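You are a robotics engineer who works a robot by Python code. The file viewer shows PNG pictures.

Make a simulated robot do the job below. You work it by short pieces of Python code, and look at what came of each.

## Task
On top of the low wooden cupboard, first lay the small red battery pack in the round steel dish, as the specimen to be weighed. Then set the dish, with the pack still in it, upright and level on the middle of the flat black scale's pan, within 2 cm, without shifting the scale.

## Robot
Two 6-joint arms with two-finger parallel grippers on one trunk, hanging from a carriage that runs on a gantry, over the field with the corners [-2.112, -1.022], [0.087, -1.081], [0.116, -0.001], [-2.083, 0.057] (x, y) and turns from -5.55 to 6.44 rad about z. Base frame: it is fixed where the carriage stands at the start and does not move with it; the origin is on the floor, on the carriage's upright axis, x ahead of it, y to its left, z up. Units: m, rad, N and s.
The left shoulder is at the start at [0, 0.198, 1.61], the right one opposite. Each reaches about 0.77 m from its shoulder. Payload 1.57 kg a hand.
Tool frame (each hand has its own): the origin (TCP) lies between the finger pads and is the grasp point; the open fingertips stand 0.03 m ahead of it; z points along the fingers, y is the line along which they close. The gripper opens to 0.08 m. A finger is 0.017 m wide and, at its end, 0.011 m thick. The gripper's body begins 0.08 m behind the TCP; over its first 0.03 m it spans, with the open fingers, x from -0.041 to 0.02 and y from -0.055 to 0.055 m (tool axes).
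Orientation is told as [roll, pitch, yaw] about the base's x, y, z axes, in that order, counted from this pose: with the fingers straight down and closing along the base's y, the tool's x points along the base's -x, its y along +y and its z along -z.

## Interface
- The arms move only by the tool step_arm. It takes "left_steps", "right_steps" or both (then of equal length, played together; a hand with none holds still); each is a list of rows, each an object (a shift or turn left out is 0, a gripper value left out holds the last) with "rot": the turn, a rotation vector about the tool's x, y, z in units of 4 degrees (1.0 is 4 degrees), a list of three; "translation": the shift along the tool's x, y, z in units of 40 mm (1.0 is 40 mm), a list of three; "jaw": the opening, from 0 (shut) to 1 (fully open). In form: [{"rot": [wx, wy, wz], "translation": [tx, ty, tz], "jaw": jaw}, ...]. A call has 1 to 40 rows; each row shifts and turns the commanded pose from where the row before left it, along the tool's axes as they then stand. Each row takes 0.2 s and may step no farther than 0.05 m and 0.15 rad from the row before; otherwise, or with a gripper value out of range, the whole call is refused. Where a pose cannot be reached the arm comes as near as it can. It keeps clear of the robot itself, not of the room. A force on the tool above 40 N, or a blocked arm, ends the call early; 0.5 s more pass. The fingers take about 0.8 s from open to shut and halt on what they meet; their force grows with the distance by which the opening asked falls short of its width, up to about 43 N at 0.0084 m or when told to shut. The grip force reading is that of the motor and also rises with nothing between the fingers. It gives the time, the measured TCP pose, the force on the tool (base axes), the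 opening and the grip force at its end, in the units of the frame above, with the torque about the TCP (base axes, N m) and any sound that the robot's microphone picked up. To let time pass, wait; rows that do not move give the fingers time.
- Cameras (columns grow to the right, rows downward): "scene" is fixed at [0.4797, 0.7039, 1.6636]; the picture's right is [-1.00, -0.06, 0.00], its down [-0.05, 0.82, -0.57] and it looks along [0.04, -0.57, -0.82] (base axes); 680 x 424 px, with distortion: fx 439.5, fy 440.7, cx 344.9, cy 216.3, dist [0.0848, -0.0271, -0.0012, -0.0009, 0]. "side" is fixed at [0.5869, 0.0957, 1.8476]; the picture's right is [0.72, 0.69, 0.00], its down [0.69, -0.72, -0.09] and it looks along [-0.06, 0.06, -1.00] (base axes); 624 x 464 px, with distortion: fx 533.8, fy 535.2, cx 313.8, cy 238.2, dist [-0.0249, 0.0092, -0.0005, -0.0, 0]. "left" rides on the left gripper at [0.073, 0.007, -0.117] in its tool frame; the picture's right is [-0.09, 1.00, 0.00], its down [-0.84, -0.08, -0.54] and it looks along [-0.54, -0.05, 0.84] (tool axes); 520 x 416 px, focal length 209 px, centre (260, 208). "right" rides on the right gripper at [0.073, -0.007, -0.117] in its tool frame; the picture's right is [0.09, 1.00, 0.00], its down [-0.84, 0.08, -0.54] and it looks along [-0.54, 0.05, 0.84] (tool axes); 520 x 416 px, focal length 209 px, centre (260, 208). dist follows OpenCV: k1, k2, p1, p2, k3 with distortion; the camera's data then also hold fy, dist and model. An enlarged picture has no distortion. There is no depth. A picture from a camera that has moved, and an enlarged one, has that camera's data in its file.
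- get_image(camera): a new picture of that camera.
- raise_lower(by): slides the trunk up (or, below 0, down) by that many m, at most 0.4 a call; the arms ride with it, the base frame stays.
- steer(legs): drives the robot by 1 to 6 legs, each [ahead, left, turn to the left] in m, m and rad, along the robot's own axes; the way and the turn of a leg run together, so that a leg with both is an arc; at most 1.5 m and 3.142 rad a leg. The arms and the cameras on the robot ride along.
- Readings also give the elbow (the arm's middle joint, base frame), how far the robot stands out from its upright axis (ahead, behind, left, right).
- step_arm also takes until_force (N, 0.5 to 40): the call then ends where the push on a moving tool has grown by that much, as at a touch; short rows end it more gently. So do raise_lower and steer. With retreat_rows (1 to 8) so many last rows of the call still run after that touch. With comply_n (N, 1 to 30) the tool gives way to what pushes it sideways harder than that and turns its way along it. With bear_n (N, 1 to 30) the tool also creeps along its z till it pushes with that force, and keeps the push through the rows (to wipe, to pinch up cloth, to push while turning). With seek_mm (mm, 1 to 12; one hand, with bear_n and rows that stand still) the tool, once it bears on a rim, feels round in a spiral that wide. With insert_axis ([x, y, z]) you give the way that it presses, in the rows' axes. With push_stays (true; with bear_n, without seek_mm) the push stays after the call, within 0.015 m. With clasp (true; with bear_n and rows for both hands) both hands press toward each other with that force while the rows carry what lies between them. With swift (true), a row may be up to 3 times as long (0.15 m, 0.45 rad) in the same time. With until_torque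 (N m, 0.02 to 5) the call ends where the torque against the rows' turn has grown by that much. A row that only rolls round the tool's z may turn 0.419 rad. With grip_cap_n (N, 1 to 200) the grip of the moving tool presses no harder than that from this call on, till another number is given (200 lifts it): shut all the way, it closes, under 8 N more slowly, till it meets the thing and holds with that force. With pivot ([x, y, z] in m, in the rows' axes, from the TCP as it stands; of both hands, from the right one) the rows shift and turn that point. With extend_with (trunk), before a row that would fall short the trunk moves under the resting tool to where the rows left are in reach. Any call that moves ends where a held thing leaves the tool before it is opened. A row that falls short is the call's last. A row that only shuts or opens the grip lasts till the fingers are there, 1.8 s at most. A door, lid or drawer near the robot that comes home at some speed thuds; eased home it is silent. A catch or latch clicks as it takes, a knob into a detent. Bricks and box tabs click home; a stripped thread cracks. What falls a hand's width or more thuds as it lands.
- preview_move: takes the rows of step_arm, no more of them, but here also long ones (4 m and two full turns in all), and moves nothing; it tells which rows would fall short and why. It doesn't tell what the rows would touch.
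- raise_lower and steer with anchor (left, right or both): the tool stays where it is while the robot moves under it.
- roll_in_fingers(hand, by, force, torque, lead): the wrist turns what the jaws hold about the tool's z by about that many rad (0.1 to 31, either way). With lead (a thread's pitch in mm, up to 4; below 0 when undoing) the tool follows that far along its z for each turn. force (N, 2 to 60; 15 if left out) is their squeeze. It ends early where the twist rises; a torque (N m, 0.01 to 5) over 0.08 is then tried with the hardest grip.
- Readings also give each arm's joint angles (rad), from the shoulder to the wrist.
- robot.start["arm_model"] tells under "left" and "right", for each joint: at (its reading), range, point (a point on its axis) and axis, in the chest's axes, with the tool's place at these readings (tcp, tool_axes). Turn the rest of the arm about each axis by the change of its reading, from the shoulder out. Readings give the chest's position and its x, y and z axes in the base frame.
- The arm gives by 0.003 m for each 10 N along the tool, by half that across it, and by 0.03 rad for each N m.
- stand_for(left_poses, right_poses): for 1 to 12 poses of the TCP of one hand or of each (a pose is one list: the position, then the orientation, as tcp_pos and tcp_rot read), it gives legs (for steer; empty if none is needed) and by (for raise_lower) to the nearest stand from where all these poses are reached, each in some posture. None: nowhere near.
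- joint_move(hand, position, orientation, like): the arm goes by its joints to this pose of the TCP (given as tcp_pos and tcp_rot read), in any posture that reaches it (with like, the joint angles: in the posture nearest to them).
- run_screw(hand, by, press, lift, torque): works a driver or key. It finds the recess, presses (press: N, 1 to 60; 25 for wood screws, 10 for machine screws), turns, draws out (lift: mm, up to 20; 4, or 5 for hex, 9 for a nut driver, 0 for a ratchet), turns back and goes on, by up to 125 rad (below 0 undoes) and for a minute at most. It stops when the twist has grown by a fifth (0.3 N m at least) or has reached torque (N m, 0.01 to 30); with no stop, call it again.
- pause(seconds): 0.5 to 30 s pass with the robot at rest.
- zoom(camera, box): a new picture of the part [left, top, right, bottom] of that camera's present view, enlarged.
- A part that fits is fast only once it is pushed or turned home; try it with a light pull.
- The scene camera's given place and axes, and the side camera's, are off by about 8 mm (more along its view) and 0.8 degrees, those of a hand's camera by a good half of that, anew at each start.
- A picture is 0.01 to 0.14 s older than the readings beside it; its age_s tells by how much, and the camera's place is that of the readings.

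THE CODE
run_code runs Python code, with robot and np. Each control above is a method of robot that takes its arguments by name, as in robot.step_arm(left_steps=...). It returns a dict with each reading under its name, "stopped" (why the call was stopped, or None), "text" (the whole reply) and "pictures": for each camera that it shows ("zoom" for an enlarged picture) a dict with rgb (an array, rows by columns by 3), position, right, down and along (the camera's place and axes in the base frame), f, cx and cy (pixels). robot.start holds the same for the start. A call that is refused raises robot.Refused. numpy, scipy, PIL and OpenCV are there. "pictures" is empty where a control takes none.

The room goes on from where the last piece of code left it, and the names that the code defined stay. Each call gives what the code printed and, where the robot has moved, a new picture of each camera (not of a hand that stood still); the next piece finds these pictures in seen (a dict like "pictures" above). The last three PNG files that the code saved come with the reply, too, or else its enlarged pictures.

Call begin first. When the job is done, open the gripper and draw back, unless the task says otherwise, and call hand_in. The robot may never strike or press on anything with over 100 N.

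Request:
begin()

```text
The code runs in /workdir/runs/start0.
time: 0.0
left_tcp_pos: [0.3214, 0.1982, 0.9999]
left_tcp_rot: [-0.001, -0.501, 0.0]
left_contact_force: [0.3, 0.0, 0.5]
left_wrist_torque: [0.0, -0.05, 0.02]
left_width: 0.08
left_gripper_force: 0.1
left_joint angles: [0.007, -0.106, 0.0, 1.349, 0.003, -0.742, -0.007]
left_elbow: [0.0018, 0.1964, 1.3051]
right_tcp_pos: [0.3358, -0.0174, 1.0002]
right_tcp_rot: [-0.001, 0.0, 0.002]
right_contact_force: [0.3, 0.2, -0.5]
right_wrist_torque: [-0.03, -0.03, -0.02]
right_width: 0.08
right_gripper_force: 0.0
right_joint angles: [-0.499, 0.672, 0.0, 0.251, 0.0, -0.923, 0.499]
right_elbow: [0.1904, -0.0961, 1.3938]
trunk travel left (down, up): [-0.609, 0.027]
robot x, y, heading: [-0.0016, -0.0018, -0.001]
stands out: [0.386, 0.094, 0.263, 0.285]
chest position: [-0.0, -0.0, 1.6094]
chest axes: [[1.0, 0.0, 0.0], [0.0, 1.0, 0.0], [0.0, 0.0, 1.0]]
at 0 s; pictures: scene, right, left, side
```

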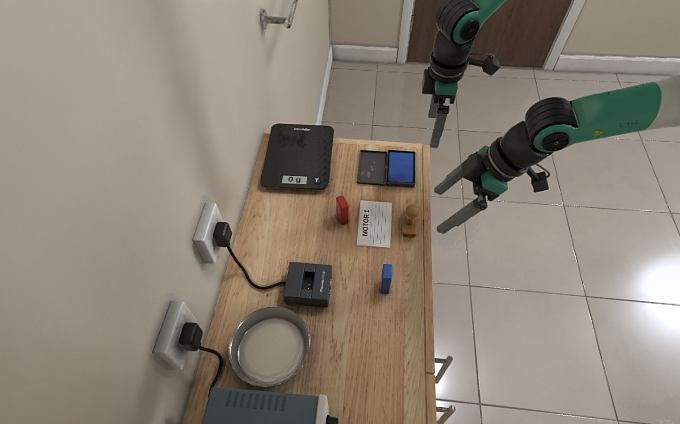

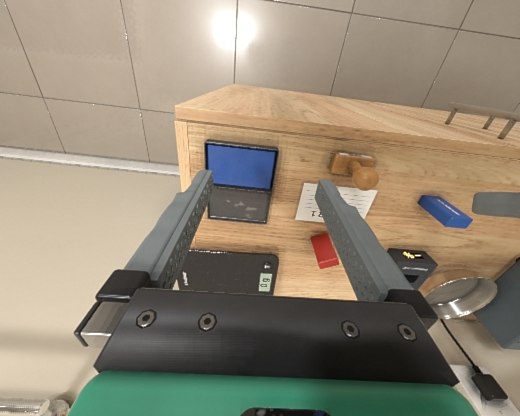

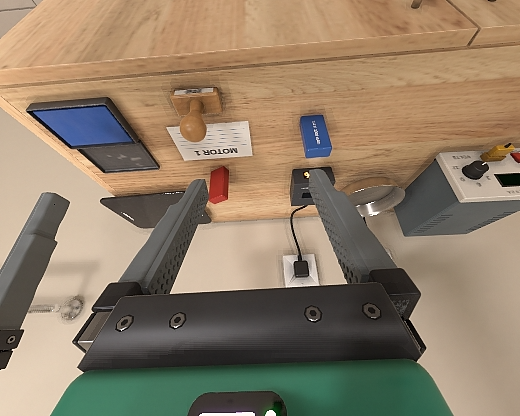

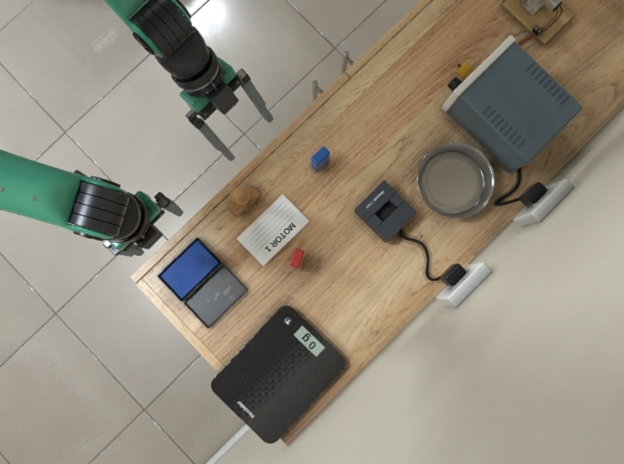

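```python
import json
s=robot.start
print(s.keys())
for k,v in s['pictures'].items():
    print(k,{a:(b if a!='rgb' else b.shape) for a,b in v.items()})
print(s['arm_model'])
from PIL import Image
def save(p,name):
    Image.fromarray(np.asarray(p['rgb']).astype('uint8')).save(name)
z1=robot.zoom(camera='side',box=[200,200,400,464]); save(z1['pictures']['zoom'],'z1.png')
z2=robot.zoom(camera='side',box=[350,90,550,290]); save(z2['pictures']['zoom'],'z2.png')
z3=robot.zoom(camera='scene',box=[200,110,440,400]); save(z3['pictures']['zoom'],'z3.png')
print({a:(b if a!='rgb' else b.shape) for a,b in z1['pictures']['zoom'].items()})
```

```text
dict_keys(['stopped', 'text', 'time', 'left_tcp_pos', 'left_tcp_rot', 'left_contact_force', 'left_wrist_torque', 'left_width', 'left_gripper_force', 'left_joint angles', 'left_elbow', 'right_tcp_pos', 'right_tcp_rot', 'right_contact_force', 'right_wrist_torque', 'right_width', 'right_gripper_force', 'right_joint angles', 'right_elbow', 'trunk travel left (down, up)', 'robot x, y, heading', 'stands out', 'chest position', 'chest axes', 'pictures', 'arm_model'])
scene {'position': array([0.4797, 0.7039, 1.6636]), 'right': array([-0.9979, -0.0645,  0.    ]), 'down': array([-0.0529,  0.8174, -0.5737]), 'along': array([ 0.037 , -0.5725, -0.8191]), 'f': 439.5, 'cx': 344.9, 'cy': 216.3, 'fy': 440.7, 'dist': array([ 0.0848, -0.0271, -0.0012, -0.0009,  0.    ]), 'model': 'radial', 'age_s': 0.068, 'rgb': (424, 680, 3)}
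right {'position': array([ 0.2613, -0.0251,  1.1184]), 'right': array([-9.370e-02,  9.956e-01,  8.000e-04]), 'down': array([0.8369, 0.0783, 0.5417]), 'along': array([ 0.5392,  0.0514, -0.8406]), 'f': 209.0, 'cx': 260.0, 'cy': 208.0, 'age_s': 0.034, 'rgb': (416, 520, 3)}
left {'position': array([0.1997, 0.2083, 1.0666]), 'right': array([0.08  , 0.9958, 0.0436]), 'down': array([ 0.4721, -0.0764,  0.8782]), 'along': array([ 0.8779, -0.0497, -0.4763]), 'f': 209.0, 'cx': 260.0, 'cy': 208.0, 'age_s': 0.041, 'rgb': (416, 520, 3)}
side {'position': array([0.5869, 0.0957, 1.8476]), 'right': array([0.7225, 0.6914, 0.    ]), 'down': array([ 0.6887, -0.7197, -0.0878]), 'along': array([-0.0607,  0.0634, -0.9961]), 'f': 533.8, 'cx': 313.8, 'cy': 238.2, 'fy': 535.2, 'dist': array([-0.0249,  0.0092, -0.0005, -0.    ,  0.    ]), 'model': 'radial', 'age_s': 0.073, 'rgb': (464, 624, 3)}
{'left': {'at': [0.00628, -0.10647, 0.0, 1.34914, 0.00384, -0.74176, -0.00785], 'range': [[-1.8675, 1.8675], [-1.15192, 2.16421], [0.0, 0.0], [0.03491, 2.56563], [-2.86234, 2.86234], [-0.95993, 2.00713], [-3.00197, 3.00197]], 'point': [[0.0, 0.1996, 0.0952], [0.0, 0.1996, 0.0], [-0.0097, 0.1995, -0.0903], [0.0011, 0.1996, -0.3047], [0.0615, 0.2, -0.3606], [0.2128, 0.2009, -0.4121], [0.2465, 0.201, -0.4735]], 'axis': [[0.0, 0.0, 1.0], [0.0064, -1.0, 0.0], [0.0, 0.0, 0.0], [0.0064, -1.0, 0.0], [-0.9467, -0.006, 0.3222], [0.0076, -1.0, 0.0036], [-0.4804, -0.0005, 0.8771]], 'slides': [False, False, False, False, False, False, False], 'tcp': [0.3209, 0.201, -0.6094], 'tool_axes': [[-0.8771, -0.0006, -0.4804], [-0.0007, 1.0, 0.0001], [0.4804, 0.0005, -0.8771]]}, 'right': {'at': [-0.49969, 0.67265, 0.0, 0.25115, 0.0, -0.92345, 0.49969], 'range': [[-1.8675, 1.8675], [-1.15192, 2.16421], [0.0, 0.0], [0.03491, 2.56563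], [-2.86234, 2.86234], [-0.95993, 2.00713], [-3.00197, 3.00197]], 'point': [[0.0, -0.1996, 0.0952], [0.0, -0.1996, 0.0], [0.0497, -0.1724, -0.0711], [0.1886, -0.0966, -0.2161], [0.2236, -0.0775, -0.2881], [0.3356, -0.0164, -0.3845], [0.3356, -0.0164, -0.4545]], 'axis': [[0.0, 0.0, -1.0], [0.4791, -0.8778, 0.0], [0.0, 0.0, 0.0], [0.4791, -0.8778, 0.0], [0.7003, 0.3823, -0.6028], [0.4791, -0.8777, 0.0], [0.0002, 0.0001, -1.0]], 'slides': [False, False, False, False, False, False, False], 'tcp': [0.3356, -0.0164, -0.6095], 'tool_axes': [[-1.0, 0.0, -0.0002], [0.0, 1.0, 0.0001], [0.0002, 0.0001, -1.0]]}}
{'position': array([0.5869, 0.0957, 1.8476]), 'right': array([0.7225, 0.6914, 0.    ]), 'down': array([ 0.6887, -0.7197, -0.0878]), 'along': array([-0.0607,  0.0634, -0.9961]), 'f': 924.7, 'cx': 336.0, 'cy': 66.0, 'age_s': 0.073, 'rgb': (458, 624, 3)}
at 0 s; pictures: z1.png, z2.png, z3.png
```

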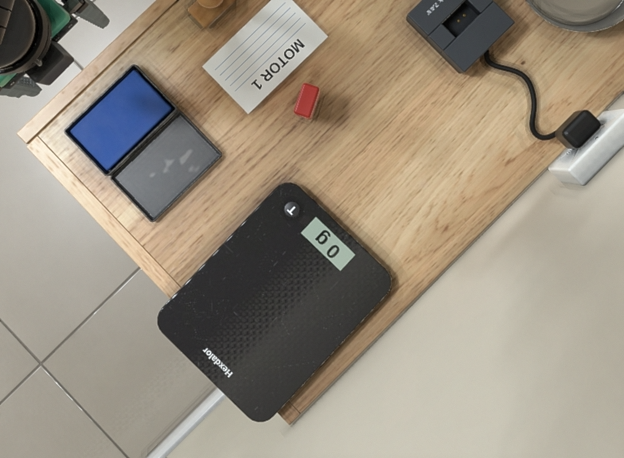

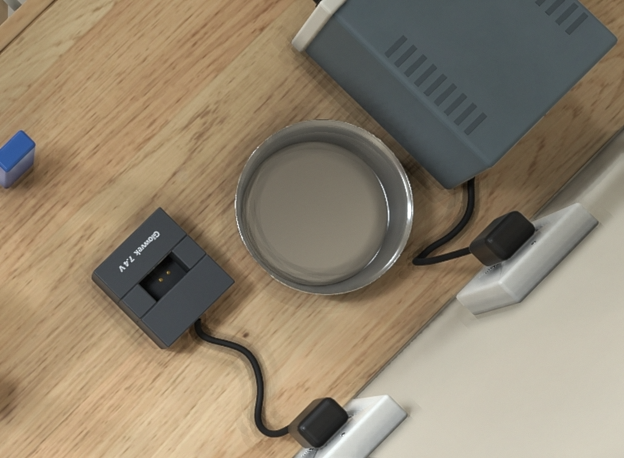

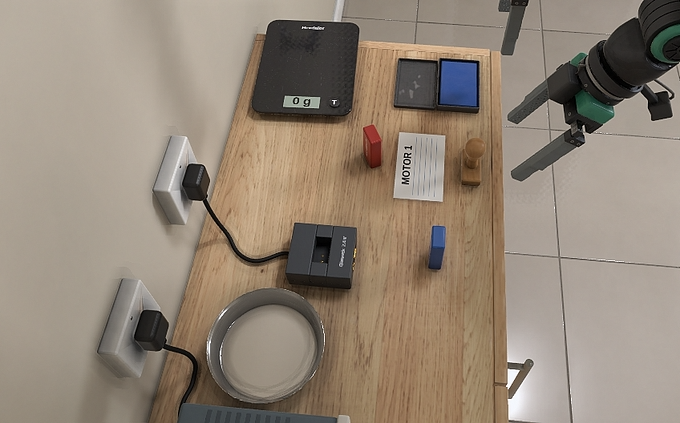

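```python
import cv2
from scipy.spatial.transform import Rotation as Rot
def ray(p,u,v):
    f=p['f']; fy=p.get('fy',f)
    if 'dist' in p:
        K=np.array([[f,0,p['cx']],[0,fy,p['cy']],[0,0,1.]])
        x,y=cv2.undistortPoints(np.array([[[u,v]]],float),K,np.array(p['dist'],float))[0,0]
    else:
        x=(u-p['cx'])/f; y=(v-p['cy'])/fy
    d=x*np.array(p['right'])+y*np.array(p['down'])+np.array(p['along'])
    return np.array(p['position'],float),d/np.linalg.norm(d)
def onz(p,u,v,z):
    o,d=ray(p,u,v); return o+d*(z-o[2])/d[2]
def proj(p,X):
    X=np.array(X,float)-p['position']
    x,y,z=X@p['right'],X@p['down'],X@p['along']
    x/=z;y/=z
    if 'dist' in p:
        k1,k2,p1,p2,k3=p['dist']; r2=x*x+y*y
        s=1+k1*r2+k2*r2*r2+k3*r2**3
        x,y=x*s+2*p1*x*y+p2*(r2+2*x*x), y*s+p1*(r2+2*y*y)+2*p2*x*y
    return np.array([p['cx']+p['f']*x,p['cy']+p.get('fy',p['f'])*y])
def tri(obs):
    A=np.zeros((3,3));b=np.zeros(3);rs=[]
    for p,u,v in obs:
        o,d=ray(p,u,v);M=np.eye(3)-np.outer(d,d);A+=M;b+=M@o;rs.append((o,M))
    X=np.linalg.solve(A,b)
    return X.round(4),[round(float(np.linalg.norm(M@(X-o))),4) for o,M in rs]
P0=robot.start['pictures']
def zm(cam,box,name):
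    p=robot.zoom(camera=cam,box=box)['pictures']['zoom']; save(p,name); return p
za=zm('side',[270,232,330,282],'a.png')
zb=zm('scene',[310,185,380,235],'b.png')
zc=zm('right',[290,220,365,280],'c.png')
print(tri([(P0['side'],296,257),(P0['scene'],341,203),(P0['right'],325,251),(P0['left'],217,183)]))
# table corner
print(tri([(P0['side'],131,277),(P0['scene'],430,145),(P0['right'],175,105)]))
print(tri([(P0['side'],288,321),(P0['scene'],317,181),(P0['right'],267,267)]))
```

```text
(array([0.5223, 0.1097, 0.8427]), [0.0038, 0.0144, 0.0083, 0.0104])
(array([ 0.3106, -0.1399,  0.8029]), [0.0065, 0.0053, 0.0037])
(array([0.5949, 0.0165, 0.8234]), [0.0046, 0.0021, 0.0046])
at 0 s; pictures: a.png, b.png, c.png
```

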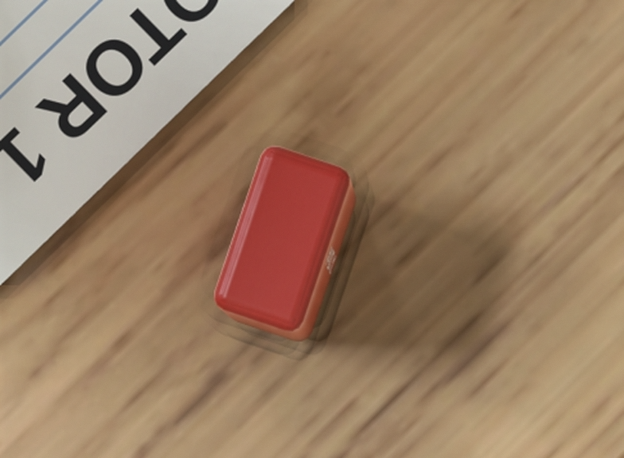

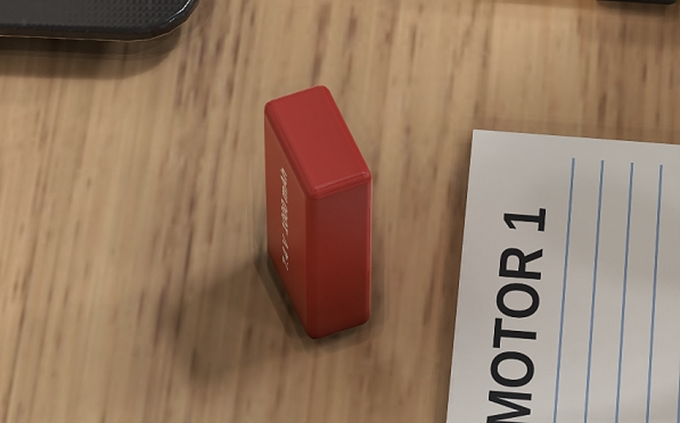

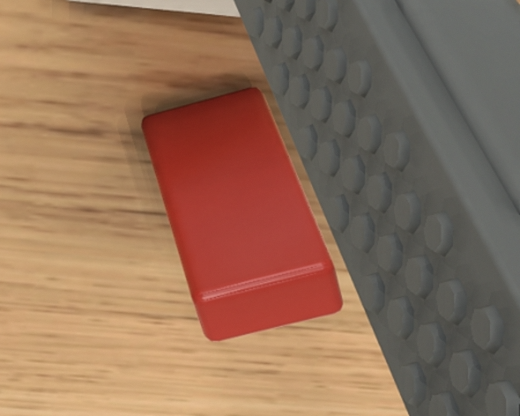

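```python
print('top c',tri([(za,285,238),(zb,318,140),(zc,271,301)]))
print('top c2',tri([(za,285,238),(zb,318,140)]))
for (u,v) in [(265,145),(353,171),(300,333),(213,303)]:
    print(onz(za,u,v,0.86).round(4))
for (u,v) in [(262,101),(327,83),(373,176),(307,197)]:
    print('scene',onz(zb,u,v,0.86).round(4))
# card corner
print('card',tri([(za,-0,287),(zb,472,130)]))
zs=zm('side',[200,295,360,455],'a.png')
zs2=zm('scene',[250,112,346,202],'b.png')
zd=zm('scene',[215,295,325,400],'c.png')
```

```text
top c (array([0.5251, 0.1132, 0.8712]), [0.0059, 0.0029, 0.0061])
top c2 (array([0.527 , 0.11  , 0.8702]), [0.0033, 0.0033])
[0.5137 0.1214 0.86  ]
[0.5302 0.1299 0.86  ]
[0.5451 0.0989 0.86  ]
[0.5283 0.0912 0.86  ]
scene [0.5403 0.0895 0.86  ]
scene [0.5231 0.0822 0.86  ]
scene [0.5088 0.1128 0.86  ]
scene [0.5259 0.1208 0.86  ]
card (array([0.487 , 0.0618, 0.8142]), [0.0038, 0.0038])
at 0 s; pictures: a.png, b.png, c.png
```

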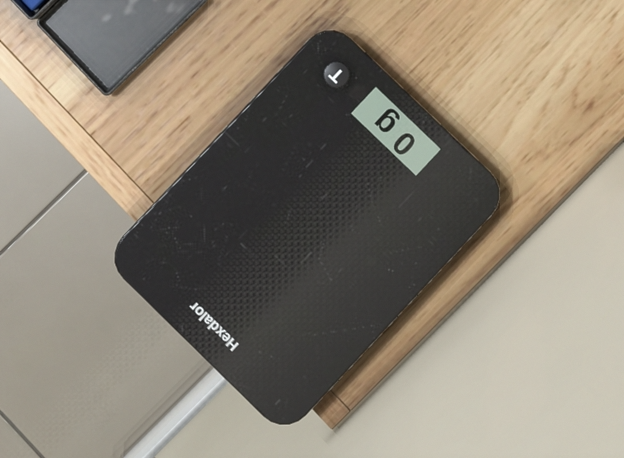

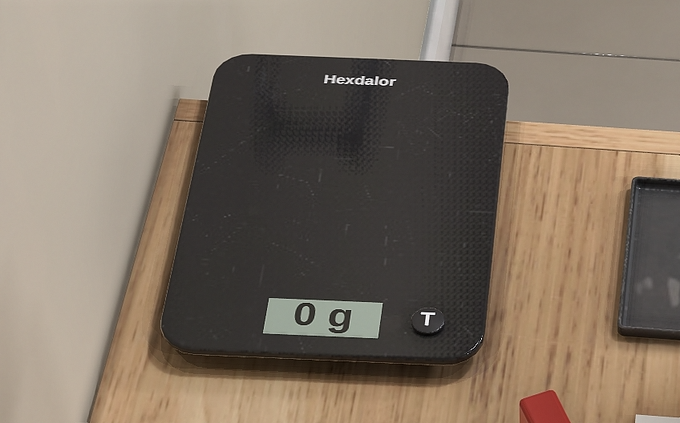

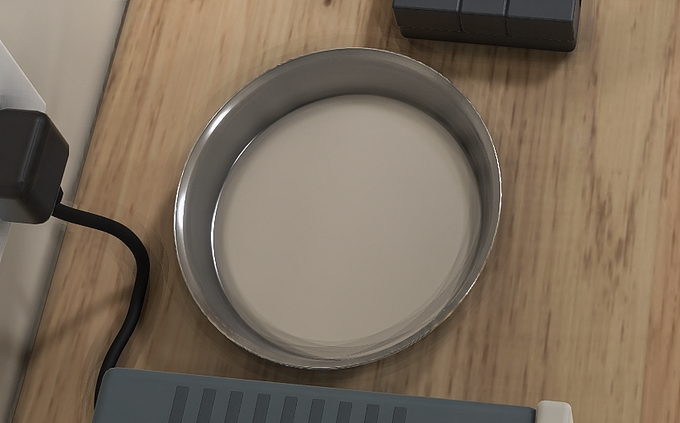

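```python
for a,b in [((374,87),(379,338)),((440,153),(263,333)),((417,175),(269,298)),((351,109),(382,302)),((336,75),(428,319)),((214,327),(360,80)),((333,430),(179,99))]:
    print(tri([(zs,*a),(zs2,*b)]))
zde=zm('side',[405,130,505,230],'a.png')
zl=zm('left',[330,160,430,240],'b.png')
zr=zm('right',[410,255,510,335],'c.png')
```

```text
(array([0.6208, 0.0241, 0.82  ]), [0.0021, 0.0021])
(array([0.6825, 0.0229, 0.8178]), [0.0024, 0.0024])
(array([0.6814, 0.0023, 0.8219]), [0.002, 0.002])
(array([0.6204, 0.0036, 0.8249]), [0.0013, 0.0013])
(array([0.5965, 0.0125, 0.8233]), [0.0024, 0.0024])
(array([ 0.6527, -0.1608,  0.8237]), [0.0021, 0.0021])
(array([ 0.7587, -0.1585,  0.8044]), [0.0013, 0.0013])
at 0 s; pictures: a.png, b.png, c.png
```

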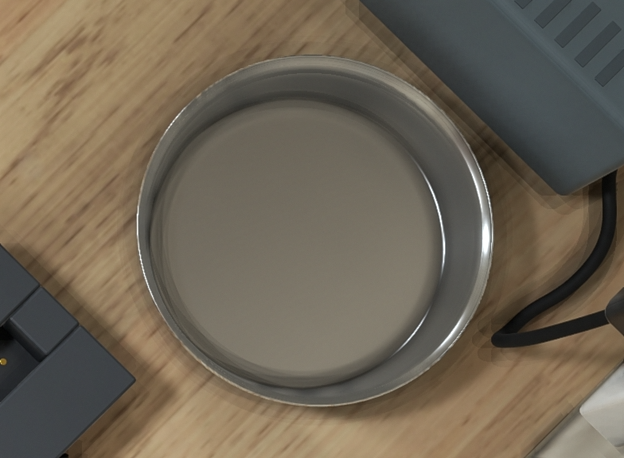

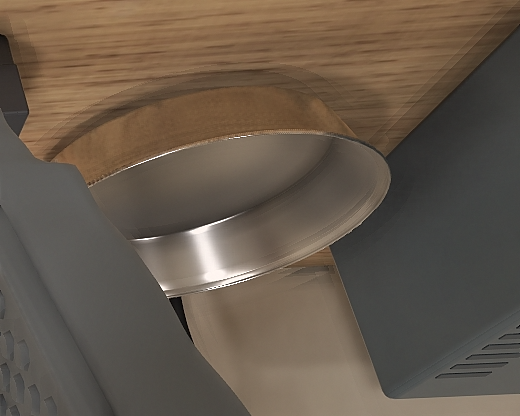

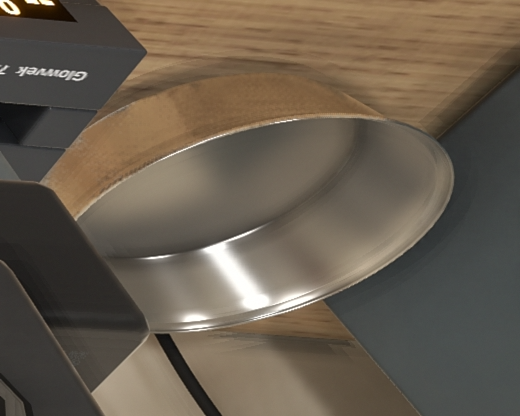

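```python
from scipy.optimize import least_squares
def fitcirc(obs,x0):
    def res(x):
        r=[]
        for p,pts in obs:
            for u,v in pts:
                X=onz(p,u,v,x[2]); r.append(np.hypot(X[0]-x[0],X[1]-x[1])-x[3])
        return r
    s=least_squares(res,x0); return s.x.round(4),np.round(s.fun,4)
o_side=(zde,[(137,230),(315,55),(493,235),(320,406),(183,110),(445,112),(447,353),(190,355)])
o_scene=(zd,[(175,215),(362,47),(502,190),(330,369),(236,95),(468,100),(460,305),(208,318)])
o_r=(zr,[(454,180),(330,115),(200,145),(190,331),(330,296)])
o_l=(zl,[(390,175),(270,130),(150,159),(180,297),(300,260)])
print(fitcirc([o_side,o_scene],[0.65,0.4,0.85,0.07]))
print(fitcirc([o_side,o_scene,o_r,o_l],[0.65,0.4,0.85,0.07]))
print('floor',fitcirc([(zde,[(300,100),(444,240),(300,387),(152,240),(405,142),(400,345)]),(zd,[(360,94),(212,232),(482,212),(260,133),(450,128)])],[0.65,0.4,0.81,0.06]))
# scale edges
for n,(u,v) in dict(a=(311,37),b=(120,241),c=(120,275),d=(268,417),e=(304,417),f=(495,212),g=(494,178),h=(345,36)).items():
    print(n,onz(zs,u,v,0.822).round(4))
for n,(u,v) in dict(a=(484,335),b=(508,90),c=(480,63),d=(243,55),e=(213,75),f=(161,320),g=(185,350),h=(455,360)).items():
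    print(n,onz(zs2,u,v,0.822).round(4))
# obstacles
print('psu top corner',tri([(zde,565,195),(zd,108,368)]))
print('plug',tri([(P0['side'],534,192),(P0['scene'],190,335)]),tri([(P0['side'],455,273),(P0['scene'],222,233)]))
print('charger',tri([(P0['side'],385,211),(P0['scene'],309,280)]))
```

```text
(array([0.6425, 0.4299, 0.8349, 0.0755]), array([-0.003 , -0.0021,  0.0016,  0.0007, -0.0035,  0.0005,  0.0024,
       -0.0006, -0.0022,  0.0016,  0.003 ,  0.0002, -0.0018,  0.0022,
        0.0025, -0.0015]))
(array([0.6397, 0.4319, 0.8422, 0.0758]), array([-0.0023, -0.0079, -0.0002,  0.0046, -0.0066, -0.0045,  0.004 ,
        0.003 , -0.0018,  0.0001,  0.0005, -0.0006, -0.002 , -0.0001,
        0.0005, -0.0014,  0.0122,  0.0014, -0.0078,  0.0019,  0.0118,
       -0.001 ,  0.0065,  0.0043, -0.0078, -0.007 ]))
floor (array([0.642 , 0.4299, 0.8077, 0.0639]), array([-0.0033,  0.0016,  0.001 , -0.0036,  0.0012,  0.0012, -0.0003,
       -0.0019,  0.0027, -0.0015,  0.0029]))
a [0.5694 0.0193 0.822 ]
b [ 0.5712 -0.1641  0.822 ]
c [ 0.5867 -0.1798  0.822 ]
d [ 0.7207 -0.1775  0.822 ]
e [ 0.7377 -0.1612  0.822 ]
f [0.7373 0.0209 0.822 ]
g [0.7216 0.0365 0.822 ]
h [0.5853 0.0355 0.822 ]
a [0.5641 0.0198 0.822 ]
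b [ 0.5659 -0.1603  0.822 ]
c [ 0.5837 -0.1811  0.822 ]
d [ 0.7209 -0.1788  0.822 ]
e [ 0.7356 -0.1614  0.822 ]
f [0.7336 0.0206 0.822 ]
g [0.7177 0.0398 0.822 ]
h [0.5776 0.0373 0.822 ]
psu top corner (array([0.7178, 0.5119, 0.8471]), [0.0083, 0.0083])
plug (array([0.7463, 0.464 , 0.9637]), [0.0006, 0.0006]) (array([0.7396, 0.2706, 0.9679]), [0.0016, 0.0016])
charger (array([0.5845, 0.2915, 0.8348]), [0.0031, 0.0031])
at 0 s; pictures: none, as the robot has not moved
```

```python
R0=np.diag([-1.,1,-1])
def rpy2R(r): return Rot.from_euler('xyz',r).as_matrix()@R0
def R2rpy(R): return Rot.from_matrix(R@R0.T).as_euler('xyz')
def Rz(a): return Rot.from_euler('z',a).as_matrix()
def toolR(az,th,spin=0):
    # az azimuth, th forward tilt, spin about tool z (deg)
    return rpy2R([0,-np.radians(th),np.radians(az)])@Rz(np.radians(spin))
AM=robot.start['arm_model']
def fk(h,q,links=False):
    m=AM[h]; R=np.eye(3); t=np.zeros(3); pts=[]
    for i in range(7):
        a=np.array(m['axis'][i]); p=np.array(m['point'][i]); pts.append(R@p+t)
        if np.linalg.norm(a)<.5: continue
        Ri=Rot.from_rotvec(a/np.linalg.norm(a)*(q[i]-m['at'][i])).as_matrix()
        t=t+R@(p-Ri@p); R=R@Ri
    P=R@np.array(m['tcp'])+t; RR=R@np.array(m['tool_axes']).T
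    return (P,RR,pts) if links else (P,RR)
idx=[0,1,3,4,5,6]
def ik(h,P,R,stand,q0=None):
    # stand: x,y,heading,chest z
    C=Rz(stand[2]); Pc=C.T@(np.array(P)-np.array([stand[0],stand[1],stand[3]])); Rc=C.T@R
    rg=np.array(AM[h]['range'])[idx]
    def res(x):
        q=np.zeros(7);q[idx]=x;p,r=fk(h,q)
        return np.r_[p-Pc,0.2*Rot.from_matrix(r@Rc.T).as_rotvec()]
    seeds=[np.array(q0)[idx]] if q0 is not None else [np.array([0,.5,.7,a,b,c]) for a,b in [(0,-.4),(1.2,-.4),(-1.2,-.4)] for c in (-2,0,2)]
    best=None
    for sd in seeds:
        s=least_squares(res,np.clip(sd,rg[:,0]+1e-3,rg[:,1]-1e-3),bounds=(rg[:,0],rg[:,1]),max_nfev=60)
        e=np.linalg.norm(s.fun); mg=min((s.x-rg[:,0]).min(),(rg[:,1]-s.x).min())
        key=(e>1e-3,e if e>1e-3 else abs(s.x[3]))
        if best is None or key<best[0]: best=(key,s.x,e,mg)
    q=np.zeros(7);q[idx]=best[1]
    return q.round(2),round(best[2],4),round(best[3],2)
poses={'pick':([0.508,0.103,0.87],toolR(25.8,45)),
 'pre':([0.46,0.08,0.93],toolR(25.8,45)),
 'rel':([0.61,0.415,0.835],toolR(25,45,165)),
 'rel180':([0.62,0.42,0.835],toolR(10,45,180)),
 'rel180b':([0.62,0.42,0.835],toolR(50,45,180)),
 'pinch':([0.577,0.392,0.845],toolR(30,17,90)),
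 'pinchup':([0.50,0.36,0.93],toolR(30,17,90)),
 'place':([0.58,-0.045,0.865],toolR(-20,17,90))}
for st in [(0.1,0,0,1.33),(0.1,0,-0.5,1.40),(0.1,0,-0.8,1.42)]:
    print(st)
    for k,(P,R) in poses.items(): print('  ',k,ik('left',P,R,st))
print('stamp',tri([(P0['side'],240,194),(P0['scene'],412,211),(P0['right'],365,178),(P0['left'],192,128)]))
print('blue',tri([(P0['side'],320,157),(P0['scene'],387,271),(P0['right'],459,222),(P0['left'],318,152)]))
print('psu',tri([(P0['side'],442,109),(P0['scene'],325,397),(P0['left'],460,202)]))
```

```text
(0.1, 0, 0, 1.33)
   pick (array([-0.56,  0.14,  0.  ,  1.55,  2.47,  1.28, -2.07]), np.float64(0.0), np.float64(0.4))
   pre (array([-0.72,  0.08,  0.  ,  1.88,  2.43,  1.58, -2.12]), np.float64(0.0), np.float64(0.42))
   rel (array([ 0.38,  0.49,  0.  ,  0.85, -0.07, -0.56, -2.79]), np.float64(0.0), np.float64(0.22))
   rel180 (array([ 0.49,  0.6 ,  0.  ,  0.66,  0.44, -0.54,  2.53]), np.float64(0.0), np.float64(0.42))
   rel180b (array([ 0.23,  0.8 ,  0.  ,  0.25, -0.91, -0.56, -1.83]), np.float64(0.0026), np.float64(0.22))
   pinch (array([ 0.36,  1.03,  0.  ,  0.03, -0.07, -0.81, -1.37]), np.float64(0.0117), np.float64(0.0))
   pinchup (array([0.23, 0.38, 0.  , 1.68, 2.86, 1.77, 1.8 ]), np.float64(0.0381), np.float64(0.0))
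   place (array([-0.49,  1.07,  0.  ,  0.03, -0.06, -0.82, -1.4 ]), np.float64(0.0028), np.float64(0.0))
(0.1, 0, -0.5, 1.4)
   pick (array([-0.2 , -0.13,  0.  ,  1.56,  2.37,  1.17, -1.78]), np.float64(0.0), np.float64(0.49))
   pre (array([-0.44, -0.22,  0.  ,  1.9 ,  2.37,  1.52, -1.78]), np.float64(0.0), np.float64(0.49))
   rel (array([ 1.07,  0.29,  0.  ,  0.86, -2.86,  0.38, -0.1 ]), np.float64(0.0013), np.float64(0.0))
   rel180 (array([ 1.18,  0.43,  0.  ,  0.63,  0.83, -0.48,  2.  ]), np.float64(0.0), np.float64(0.48))
   rel180b (array([ 0.86,  0.43,  0.  ,  0.63, -0.83, -0.48, -2.  ]), np.float64(0.0), np.float64(0.48))
   pinch (array([ 1.02,  0.43,  0.  ,  0.87, -0.  , -0.96, -1.56]), np.float64(0.0191), np.float64(0.0))
   pinchup (array([0.85, 0.06, 0.  , 1.81, 2.86, 1.58, 1.74]), np.float64(0.0463), np.float64(0.0))
   place (array([-0.05,  0.43,  0.  ,  0.89, -0.07, -0.96, -1.34]), np.float64(0.0329), np.float64(0.0))
(0.1, 0, -0.8, 1.42)
   pick (array([ 0.09, -0.3 ,  0.  ,  1.62,  2.33,  1.1 , -1.67]), np.float64(0.0), np.float64(0.53))
   pre (array([-0.25, -0.4 ,  0.  ,  1.95,  2.36,  1.51, -1.61]), np.float64(0.0), np.float64(0.5))
   rel (array([ 1.55,  0.28,  0.  ,  0.77,  0.66, -0.37,  2.55]), np.float64(0.0), np.float64(0.31))
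   rel180 (array([ 1.65,  0.56,  0.  ,  0.25,  1.28, -0.48,  1.37]), np.float64(0.0001), np.float64(0.21))
   rel180b (array([ 1.32,  0.35,  0.  ,  0.66, -0.78, -0.35, -2.15]), np.float64(0.0), np.float64(0.54))
   pinch (array([ 1.47,  0.35,  0.  ,  0.93,  0.05, -0.96, -1.74]), np.float64(0.0122), np.float64(0.0))
   pinchup (array([ 1.3 , -0.01,  0.  ,  1.8 ,  2.86,  1.49,  1.62]), np.float64(0.055), np.float64(0.0))
   place (array([0.14, 0.17, 0.  , 1.29, 2.86, 1.18, 1.98]), np.float64(0.0341), np.float64(0.0))
stamp (array([0.3669, 0.123 , 0.863 ]), [0.0033, 0.0023, 0.003, 0.0015])
blue (array([0.4225, 0.2793, 0.8682]), [0.0086, 0.0019, 0.0078, 0.0023])
psu (array([0.5283, 0.5155, 0.8944]), [0.0236, 0.0144, 0.0146])
at 0 s; pictures: none, as the robot has not moved
```

```python
last=dict(robot.start)
def upd(r):
    global last
    last={**last,**{k:v for k,v in r.items()}}
    return r
def cur(h): return np.array(last[h+'_tcp_pos'],float),rpy2R(last[h+'_tcp_rot'])
def mkrows(P,R,way,ds=0.02,da=0.08,jaw=None,ease=True):
    rows=[]
    for P1,R1 in way:
        P1=np.array(P1,float); w=Rot.from_matrix(R.T@R1).as_rotvec()
        n=max(1,int(np.ceil(max(np.linalg.norm(P1-P)/ds,np.linalg.norm(w)/da)*(1.3 if ease else 1))))
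        s=np.linspace(0,1,n+1)
        if ease and n>3: s=0.5*s+0.5*(3*s**2-2*s**3)
        Ps,Rs=P.copy(),R.copy()
        for k in range(1,n+1):
            Pn=Ps+(P1-Ps)*s[k]; Rn=Rs@Rot.from_rotvec(w*s[k]).as_matrix()
            row={'translation':[float(x) for x in R.T@(Pn-P)/0.04],'rot':[float(x) for x in np.degrees(Rot.from_matrix(R.T@Rn).as_rotvec())/4]}
            if jaw is not None: row['jaw']=float(jaw)
            rows.append(row); P,R=Pn,Rn
    return rows
def show(h,r=None):
    r=last
    print('t',r['time'],'stop',r['stopped'],'|',h,r[h+'_tcp_pos'],r[h+'_tcp_rot'],'F',r[h+'_contact_force'],'T',r[h+'_wrist_torque'],'w',r[h+'_width'],'g',r[h+'_gripper_force'],'q',r[h+'_joint angles'],'base',r['robot x, y, heading'],'chest',r['chest position'])
def go(h,way,ds=0.02,da=0.08,jaw=None,ease=True,**kw):
    P,R=cur(h); rows=mkrows(P,R,way,ds,da,jaw,ease)
    for i in range(0,len(rows),40):
        r=upd(robot.step_arm(**{h+'_steps':rows[i:i+40]},**kw))
        if r['stopped']: break
    show(h); return r
def pv(h,way,ds=0.04,da=0.14):
    P,R=cur(h); rows=mkrows(P,R,way,ds,da,None,False)
    r=robot.preview_move(**{h+'_steps':rows}); print(r['text']); return r
print(ik('right',[0.16,-0.36,1.03],toolR(-45,10),(0,0,0,1.61)))
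pv('right',[([0.16,-0.36,1.03],toolR(-45,10))])
```

```text
(array([ 0.79, -0.36,  0.  ,  1.67,  0.  , -0.96, -0.  ]), np.float64(0.0406), np.float64(0.0))
right hand would fall short: row 1, 2, 3, 4, 5, 6, 7, 8, 9, 10 (row 1: joint 3 at its end (1 is at the shoulder); short by 0.033 m and 0.07 rad; no clear posture reaches the last pose from here; it does with the tool turned by [-0.175, 0.175, -0.052] rad about the base axes; with extend_with the robot looks for a place from which the rows are in reach)
at 0 s; pictures: scene, side
```

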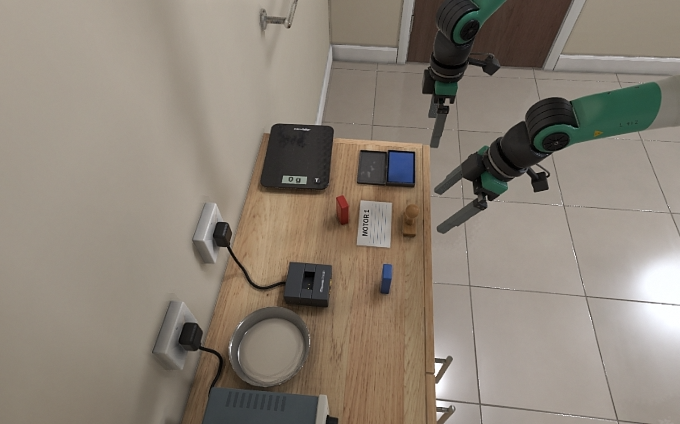

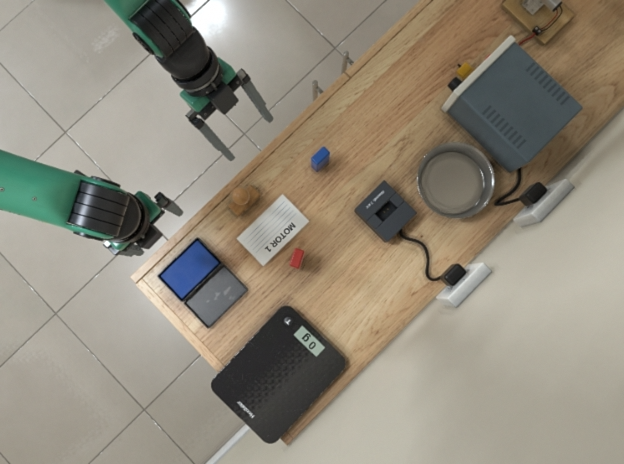

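```python
def stand():
    c=last['chest position']; A=np.array(last['chest axes'])
    return (c[0],c[1],last['robot x, y, heading'][2],c[2])
def fkw(h,q,st=None):
    st=st or stand(); C=Rz(st[2]); p,r=fk(h,q); return C@p+np.array([st[0],st[1],st[3]]),C@r
def jway(h,q1,n=12):
    q0=np.array(last[h+'_joint angles']); return [fkw(h,q0+(np.array(q1)-q0)*k/n) for k in range(1,n+1)]
w=jway('right',[1.1,-0.15,0,1.5,0,-0.8,0])
for P,R in w: print(P.round(3),R2rpy(R).round(2))
r=pv('right',w,0.045,0.14)
if 'fall short' not in r['text'] or 'no row' in r['text'].lower():
    go('right',w,0.03,0.1,ease=False)
```

```text
[ 0.358 -0.063  0.992] [ 0.02 -0.04 -0.09]
[ 0.372 -0.112  0.986] [ 0.04 -0.08 -0.19]
[ 0.379 -0.162  0.981] [ 0.05 -0.13 -0.28]
[ 0.378 -0.213  0.979] [ 0.06 -0.17 -0.37]
[ 0.37  -0.262  0.978] [ 0.07 -0.22 -0.47]
[ 0.354 -0.31   0.98 ] [ 0.07 -0.27 -0.56]
[ 0.331 -0.353  0.983] [ 0.07 -0.31 -0.65]
[ 0.303 -0.393  0.988] [ 0.06 -0.36 -0.75]
[ 0.269 -0.427  0.995] [ 0.05 -0.41 -0.84]
[ 0.231 -0.455  1.005] [ 0.04 -0.46 -0.93]
[ 0.19  -0.477  1.016] [ 0.02 -0.5  -1.02]
[ 0.148 -0.492  1.029] [-0.   -0.55 -1.1 ]
every row is in reach
t 5.5 stop None | right [0.1454, -0.4909, 1.029] [0.006, -0.548, -1.104] F [-0.3, 0.8, 0.5] T [-0.01, -0.01, 0.01] w 0.08 g 0.0 q [1.11, -0.161, 0.0, 1.504, 0.009, -0.794, -0.01] base [-0.0016, -0.0018, -0.001] chest [-0.0, -0.0, 1.6097]
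at 5 s; pictures: scene, right, side
```

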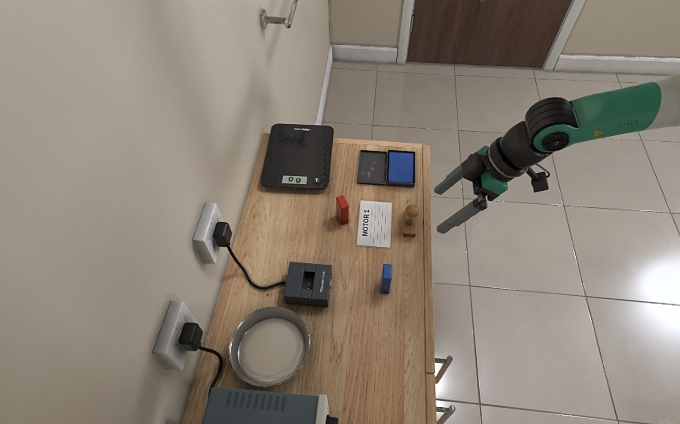

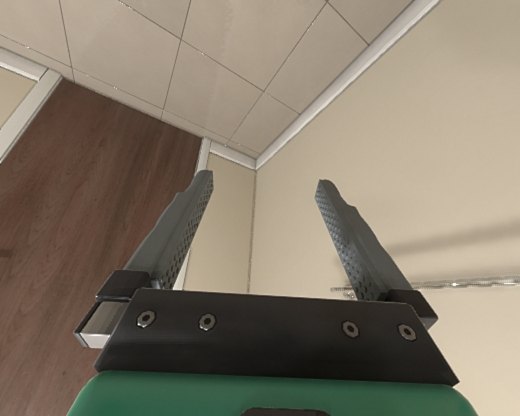

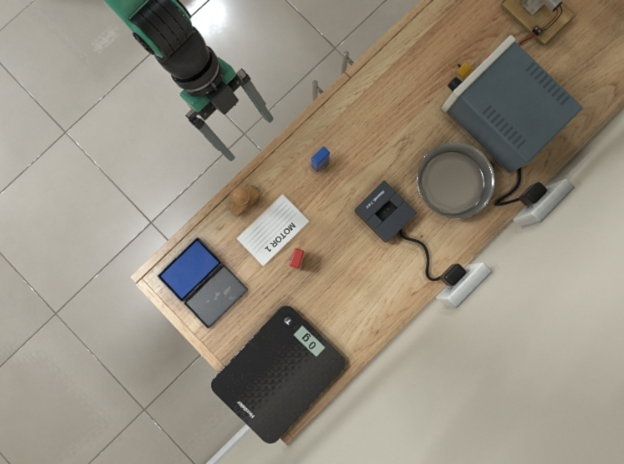

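```python
print('far wall',onz(P0['scene'],470,66,0),onz(P0['scene'],335,62,0))
AZ=26.5
zt=toolR(AZ,45)[:,2]
pick=np.array([0.509,0.103,0.858])
for st in [(0.05,-0.25,0,1.50),(0.05,-0.25,0,1.45),(0.08,-0.2,0,1.48),(0.08,-0.2,0,1.53)]:
    print(st)
    for d in [0,0.05,0.1]:
        print('  ',d,ik('left',pick-d*zt,toolR(AZ,45),st,[0.3,0.2,0,1.2,0,-.6,0]))
for st in [(0.1,0,-0.3,1.38),(0.1,0,-0.3,1.42),(0.1,0,-0.5,1.40),(0.1,0,-0.5,1.44),(0.1,0,-0.5,1.48)]:
    print(st)
    for az,sp in [(0,180),(10,180),(15,180),(50,180)]:
        print('  rel',az,ik('left',[0.642-0.018*np.cos(np.radians(az)),0.43-0.018*np.sin(np.radians(az)),0.835],toolR(az,45,sp),st))
    print('  pinch',ik('left',[0.577,0.392,0.845],toolR(30,17,90),st))
```

```text
far wall [-0.11800961 -1.59255392  0.        ] [ 0.68737332 -1.58626769  0.        ]
(0.05, -0.25, 0, 1.5)
   0 (array([ 0.27,  0.5 ,  0.  ,  0.25, -1.55, -0.11,  1.69]), np.float64(0.0402), np.float64(0.22))
   0.05 (array([ 0.23,  0.32,  0.  ,  0.58, -0.88, -0.21,  1.04]), np.float64(0.0), np.float64(0.55))
   0.1 (array([ 0.2 ,  0.05,  0.  ,  1.17, -0.4 , -0.49,  0.55]), np.float64(0.0), np.float64(0.47))
(0.05, -0.25, 0, 1.45)
   0 (array([ 0.26,  0.54,  0.  ,  0.25, -1.47, -0.15,  1.62]), np.float64(0.0005), np.float64(0.22))
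   0.05 (array([ 0.23,  0.15,  0.  ,  1.11, -0.34, -0.51,  0.46]), np.float64(0.0), np.float64(0.44))
   0.1 (array([ 0.2 , -0.02,  0.  ,  1.48, -0.29, -0.71,  0.41]), np.float64(0.0), np.float64(0.25))
(0.08, -0.2, 0, 1.48)
   0 (array([ 0.12,  0.45,  0.  ,  0.25, -1.78, -0.24,  2.04]), np.float64(0.0031), np.float64(0.22))
   0.05 (array([ 0.07,  0.07,  0.  ,  1.07, -0.63, -0.48,  0.86]), np.float64(0.0), np.float64(0.48))
   0.1 (array([ 0.  , -0.1 ,  0.  ,  1.44, -0.53, -0.67,  0.76]), np.float64(0.0), np.float64(0.29))
(0.08, -0.2, 0, 1.53)
   0 (array([ 0.14,  0.42,  0.  ,  0.25, -1.81, -0.19,  2.05]), np.float64(0.044), np.float64(0.22))
   0.05 (array([ 0.07,  0.34,  0.  ,  0.34, -1.79, -0.28,  2.09]), np.float64(0.0), np.float64(0.3))
   0.1 (array([ 0.  , -0.01,  0.  ,  1.09, -0.76, -0.47,  1.04]), np.float64(0.0), np.float64(0.49))
(0.1, 0, -0.3, 1.38)
  rel 0 (array([ 0.96,  0.68,  0.  ,  0.25,  1.07, -0.5 ,  1.63]), np.float64(0.0048), np.float64(0.22))
  rel 10 (array([ 0.89,  0.53,  0.  ,  0.55,  0.74, -0.44,  2.14]), np.float64(0.0), np.float64(0.51))
  rel 15 (array([ 0.85,  0.49,  0.  ,  0.63,  0.55, -0.4 ,  2.42]), np.float64(0.0), np.float64(0.56))
  rel 50 (array([ 0.58,  0.67,  0.  ,  0.25, -1.08, -0.46, -1.66]), np.float64(0.0018), np.float64(0.22))
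  pinch (array([ 0.74,  0.6 ,  0.  ,  0.66, -0.03, -0.96, -1.47]), np.float64(0.0207), np.float64(0.0))
(0.1, 0, -0.3, 1.42)
  rel 0 (array([ 0.93,  0.63,  0.  ,  0.25,  1.12, -0.42,  1.58]), np.float64(0.0312), np.float64(0.22))
  rel 10 (array([ 0.88,  0.61,  0.  ,  0.25,  1.13, -0.28,  1.73]), np.float64(0.0227), np.float64(0.22))
  rel 15 (array([ 0.84,  0.6 ,  0.  ,  0.25,  1.09, -0.2 ,  1.86]), np.float64(0.0197), np.float64(0.22))
  rel 50 (array([ 0.6 ,  0.62,  0.  ,  0.25, -1.13, -0.38, -1.62]), np.float64(0.0287), np.float64(0.22))
  pinch (array([ 0.74,  0.6 ,  0.  ,  0.53, -0.03, -0.84, -1.46]), np.float64(0.0), np.float64(0.12))
(0.1, 0, -0.5, 1.4)
  rel 0 (array([ 1.25,  0.63,  0.  ,  0.25,  1.14, -0.54,  1.48]), np.float64(0.0066), np.float64(0.22))
  rel 10 (array([ 1.19,  0.49,  0.  ,  0.51,  0.92, -0.45,  1.9 ]), np.float64(0.0), np.float64(0.48))
  rel 15 (array([ 1.15,  0.43,  0.  ,  0.62,  0.74, -0.41,  2.16]), np.float64(0.0), np.float64(0.55))
  rel 50 (array([ 0.84,  0.5 ,  0.  ,  0.5 , -0.94, -0.46, -1.86]), np.float64(0.0), np.float64(0.46))
  pinch (array([ 1.02,  0.43,  0.  ,  0.87, -0.  , -0.96, -1.56]), np.float64(0.0191), np.float64(0.0))
(0.1, 0, -0.5, 1.44)
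  rel 0 (array([ 1.22,  0.58,  0.  ,  0.25,  1.19, -0.45,  1.44]), np.float64(0.0337), np.float64(0.22))
  rel 10 (array([ 1.17,  0.56,  0.  ,  0.25,  1.27, -0.32,  1.52]), np.float64(0.0246), np.float64(0.22))
  rel 15 (array([ 1.13,  0.55,  0.  ,  0.25,  1.31, -0.24,  1.57]), np.float64(0.0212), np.float64(0.22))
  rel 50 (array([ 0.87,  0.56,  0.  ,  0.25, -1.27, -0.32, -1.52]), np.float64(0.0251), np.float64(0.22))
  pinch (array([ 1.02,  0.5 ,  0.  ,  0.64, -0.  , -0.84, -1.56]), np.float64(0.0), np.float64(0.12))
(0.1, 0, -0.5, 1.48)
  rel 0 (array([ 1.19,  0.54,  0.  ,  0.25,  1.22, -0.38,  1.42]), np.float64(0.0626), np.float64(0.22))
  rel 10 (array([ 1.14,  0.52,  0.  ,  0.25,  1.31, -0.26,  1.49]), np.float64(0.055), np.float64(0.22))
  rel 15 (array([ 1.11,  0.52,  0.  ,  0.25,  1.35, -0.2 ,  1.54]), np.float64(0.0521), np.float64(0.22))
  rel 50 (array([ 0.89,  0.52,  0.  ,  0.25, -1.3 , -0.27, -1.49]), np.float64(0.0554), np.float64(0.22))
  pinch (array([ 1.02,  0.6 ,  0.  ,  0.25, -0.  , -0.52, -1.56]), np.float64(0.0178), np.float64(0.22))
at 5 s; pictures: none, as the robot has not moved
```

```python
upd(robot.steer(legs=[[0.07,-0.28,0]])); show('left'); print(last['text'][:300])
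st=stand()
pre=pick-0.10*zt
q,e,m=ik('left',pre,toolR(AZ,45),(st[0],st[1],st[2],1.44),[0.3,0.2,0,1.2,0,-.6,0]); print(q,e,m)
w=jway('left',q,6)
r=pv('left',w)
if 'every row is in reach' in r['text']: go('left',w,0.03,0.1,ease=False)
```

```text
t 7.5 stop None | left [0.3928, -0.0733, 0.9987] [-0.001, -0.501, 0.0] F [0.3, -0.5, 0.0] T [0.03, -0.02, -0.02] w 0.08 g 0.0 q [0.005, -0.106, 0.0, 1.347, 0.003, -0.74, -0.007] base [0.0695, -0.2753, -0.0] chest [0.0717, -0.2741, 1.6097]
time: 7.5
left_tcp_pos: [0.3928, -0.0733, 0.9987]
left_tcp_rot: [-0.001, -0.501, 0.0]
left_contact_force: [0.3, -0.5, 0.0]
left_wrist_torque: [0.03, -0.02, -0.02]
left_width: 0.08
left_gripper_force: 0.0
left_joint angles: [0.005, -0.106, 0.0, 1.347, 0.003, -0.74, -0.007]
left_elbow: [0.0723, -0.076
[ 0.31 -0.07  0.    1.58 -0.16 -0.74  0.22] 0.0 0.22
every row is in reach
t 10.4 stop None | left [0.4453, 0.0704, 1.1016] [0.005, -0.781, 0.452] F [0.3, 0.2, 0.0] T [0.01, 0.04, 0.01] w 0.08 g 0.2 q [0.307, -0.073, 0.0, 1.597, -0.161, -0.756, 0.222] base [0.0696, -0.2757, -0.0] chest [0.0718, -0.2746, 1.6097]
at 10 s; pictures: scene, right, left, side
```

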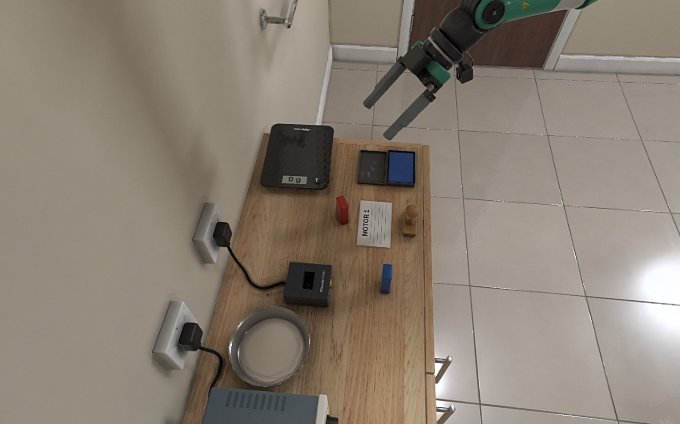

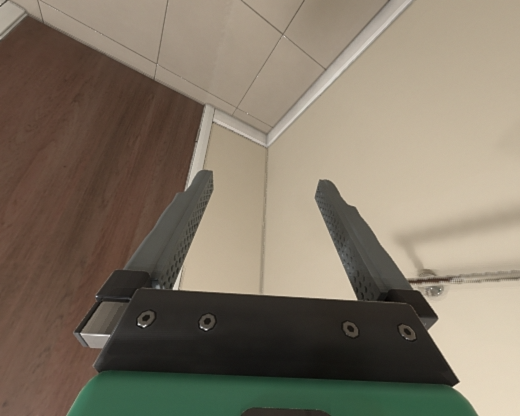

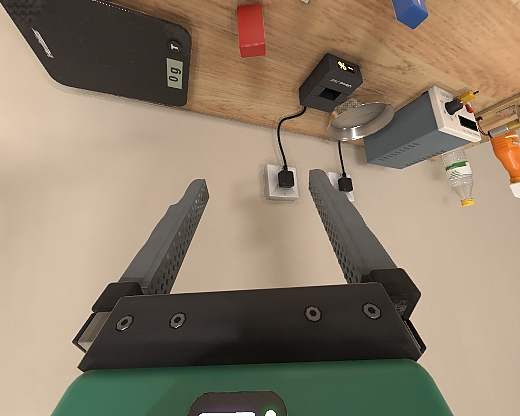

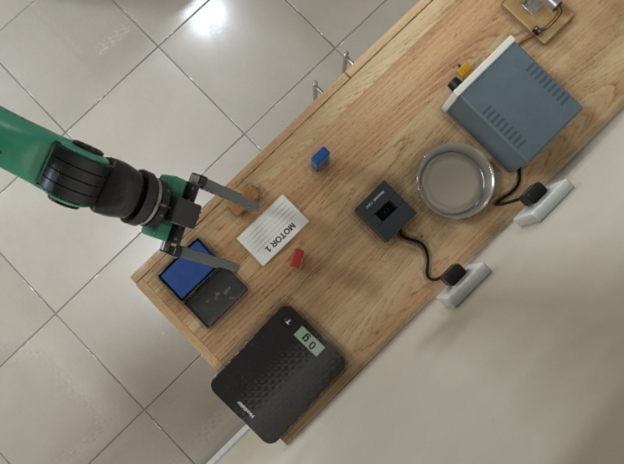

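```python
S1=dict(seen); T1=cur('left')
l1=zm('left',[212,0,292,64],'a.png')
s1=zm('side',[190,185,300,285],'b.png')
c1=zm('scene',[345,80,435,150],'c.png')
for sg in (-1,1):
    tip=T1[0]+T1[1]@np.array([0,sg*0.0455,0.03]); print(sg,proj(s1,tip),proj(c1,tip),proj(S1['left'],tip))
```

```text
-1 [265.79770625 363.8203246 ] [185.22259864 170.06524624] [202.79830062 189.6193164 ]
1 [356.48243383  89.22029137] [307.74124198 359.32084983] [318.94826612 179.89344406]
at 10 s; pictures: a.png, b.png, c.png
```

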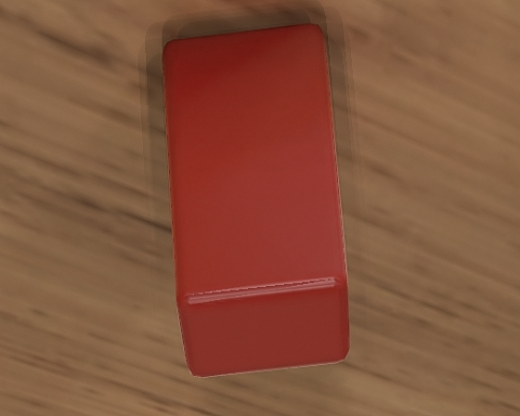

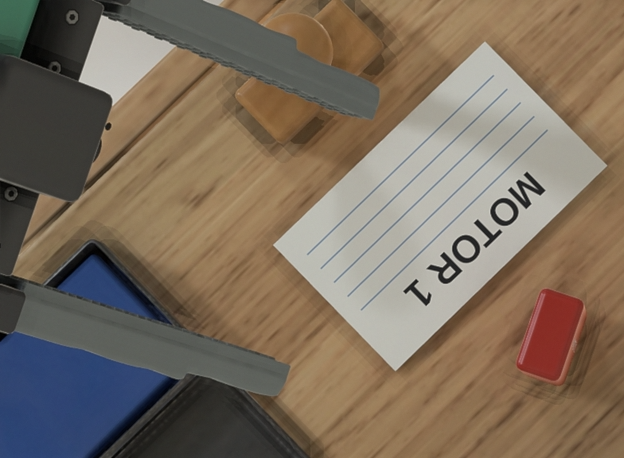

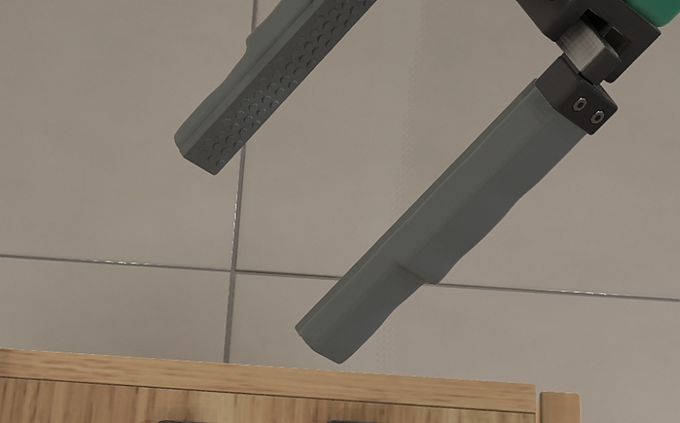

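```python
upd(robot.raise_lower(by=-0.17)); show('left')
T2=cur('left')
S2={c:robot.get_image(camera=c)['pictures'][c] for c in ['left','side','scene']}
print(proj(S2['left'],[0.526,0.111,0.87]))
u,v=proj(S2['left'],[0.526,0.111,0.84])
l2=zm('left',[int(u-50),int(v-40),int(u+50),int(v+40)],'a.png')
s2=zm('side',[215,195,325,285],'b.png')
c2=zm('scene',[315,150,425,240],'c.png')
for sg in (-1,1):
    tip=T2[0]+T2[1]@np.array([0,sg*0.0455,0.03]); print(sg,proj(s2,tip),proj(c2,tip),proj(S2['left'],tip))
```

```text
t 12.9 stop None | left [0.446, 0.0698, 0.9324] [0.01, -0.782, 0.452] F [-0.3, 0.8, 0.4] T [0.0, -0.01, -0.01] w 0.08 g 0.1 q [0.305, -0.073, 0.0, 1.599, -0.164, -0.757, 0.223] base [0.0696, -0.2757, -0.0] chest [0.073, -0.2768, 1.4399]
[262.03378149 169.43886248]
-1 [206.44959225 374.96684033] [299.8756601   77.83844583] [202.13181738 188.97800784]
1 [287.6443387  123.90054992] [380.47745426 215.70357572] [318.17706278 179.2861632 ]
at 13 s; pictures: scene, right, left, side, a.png, b.png, c.png
```

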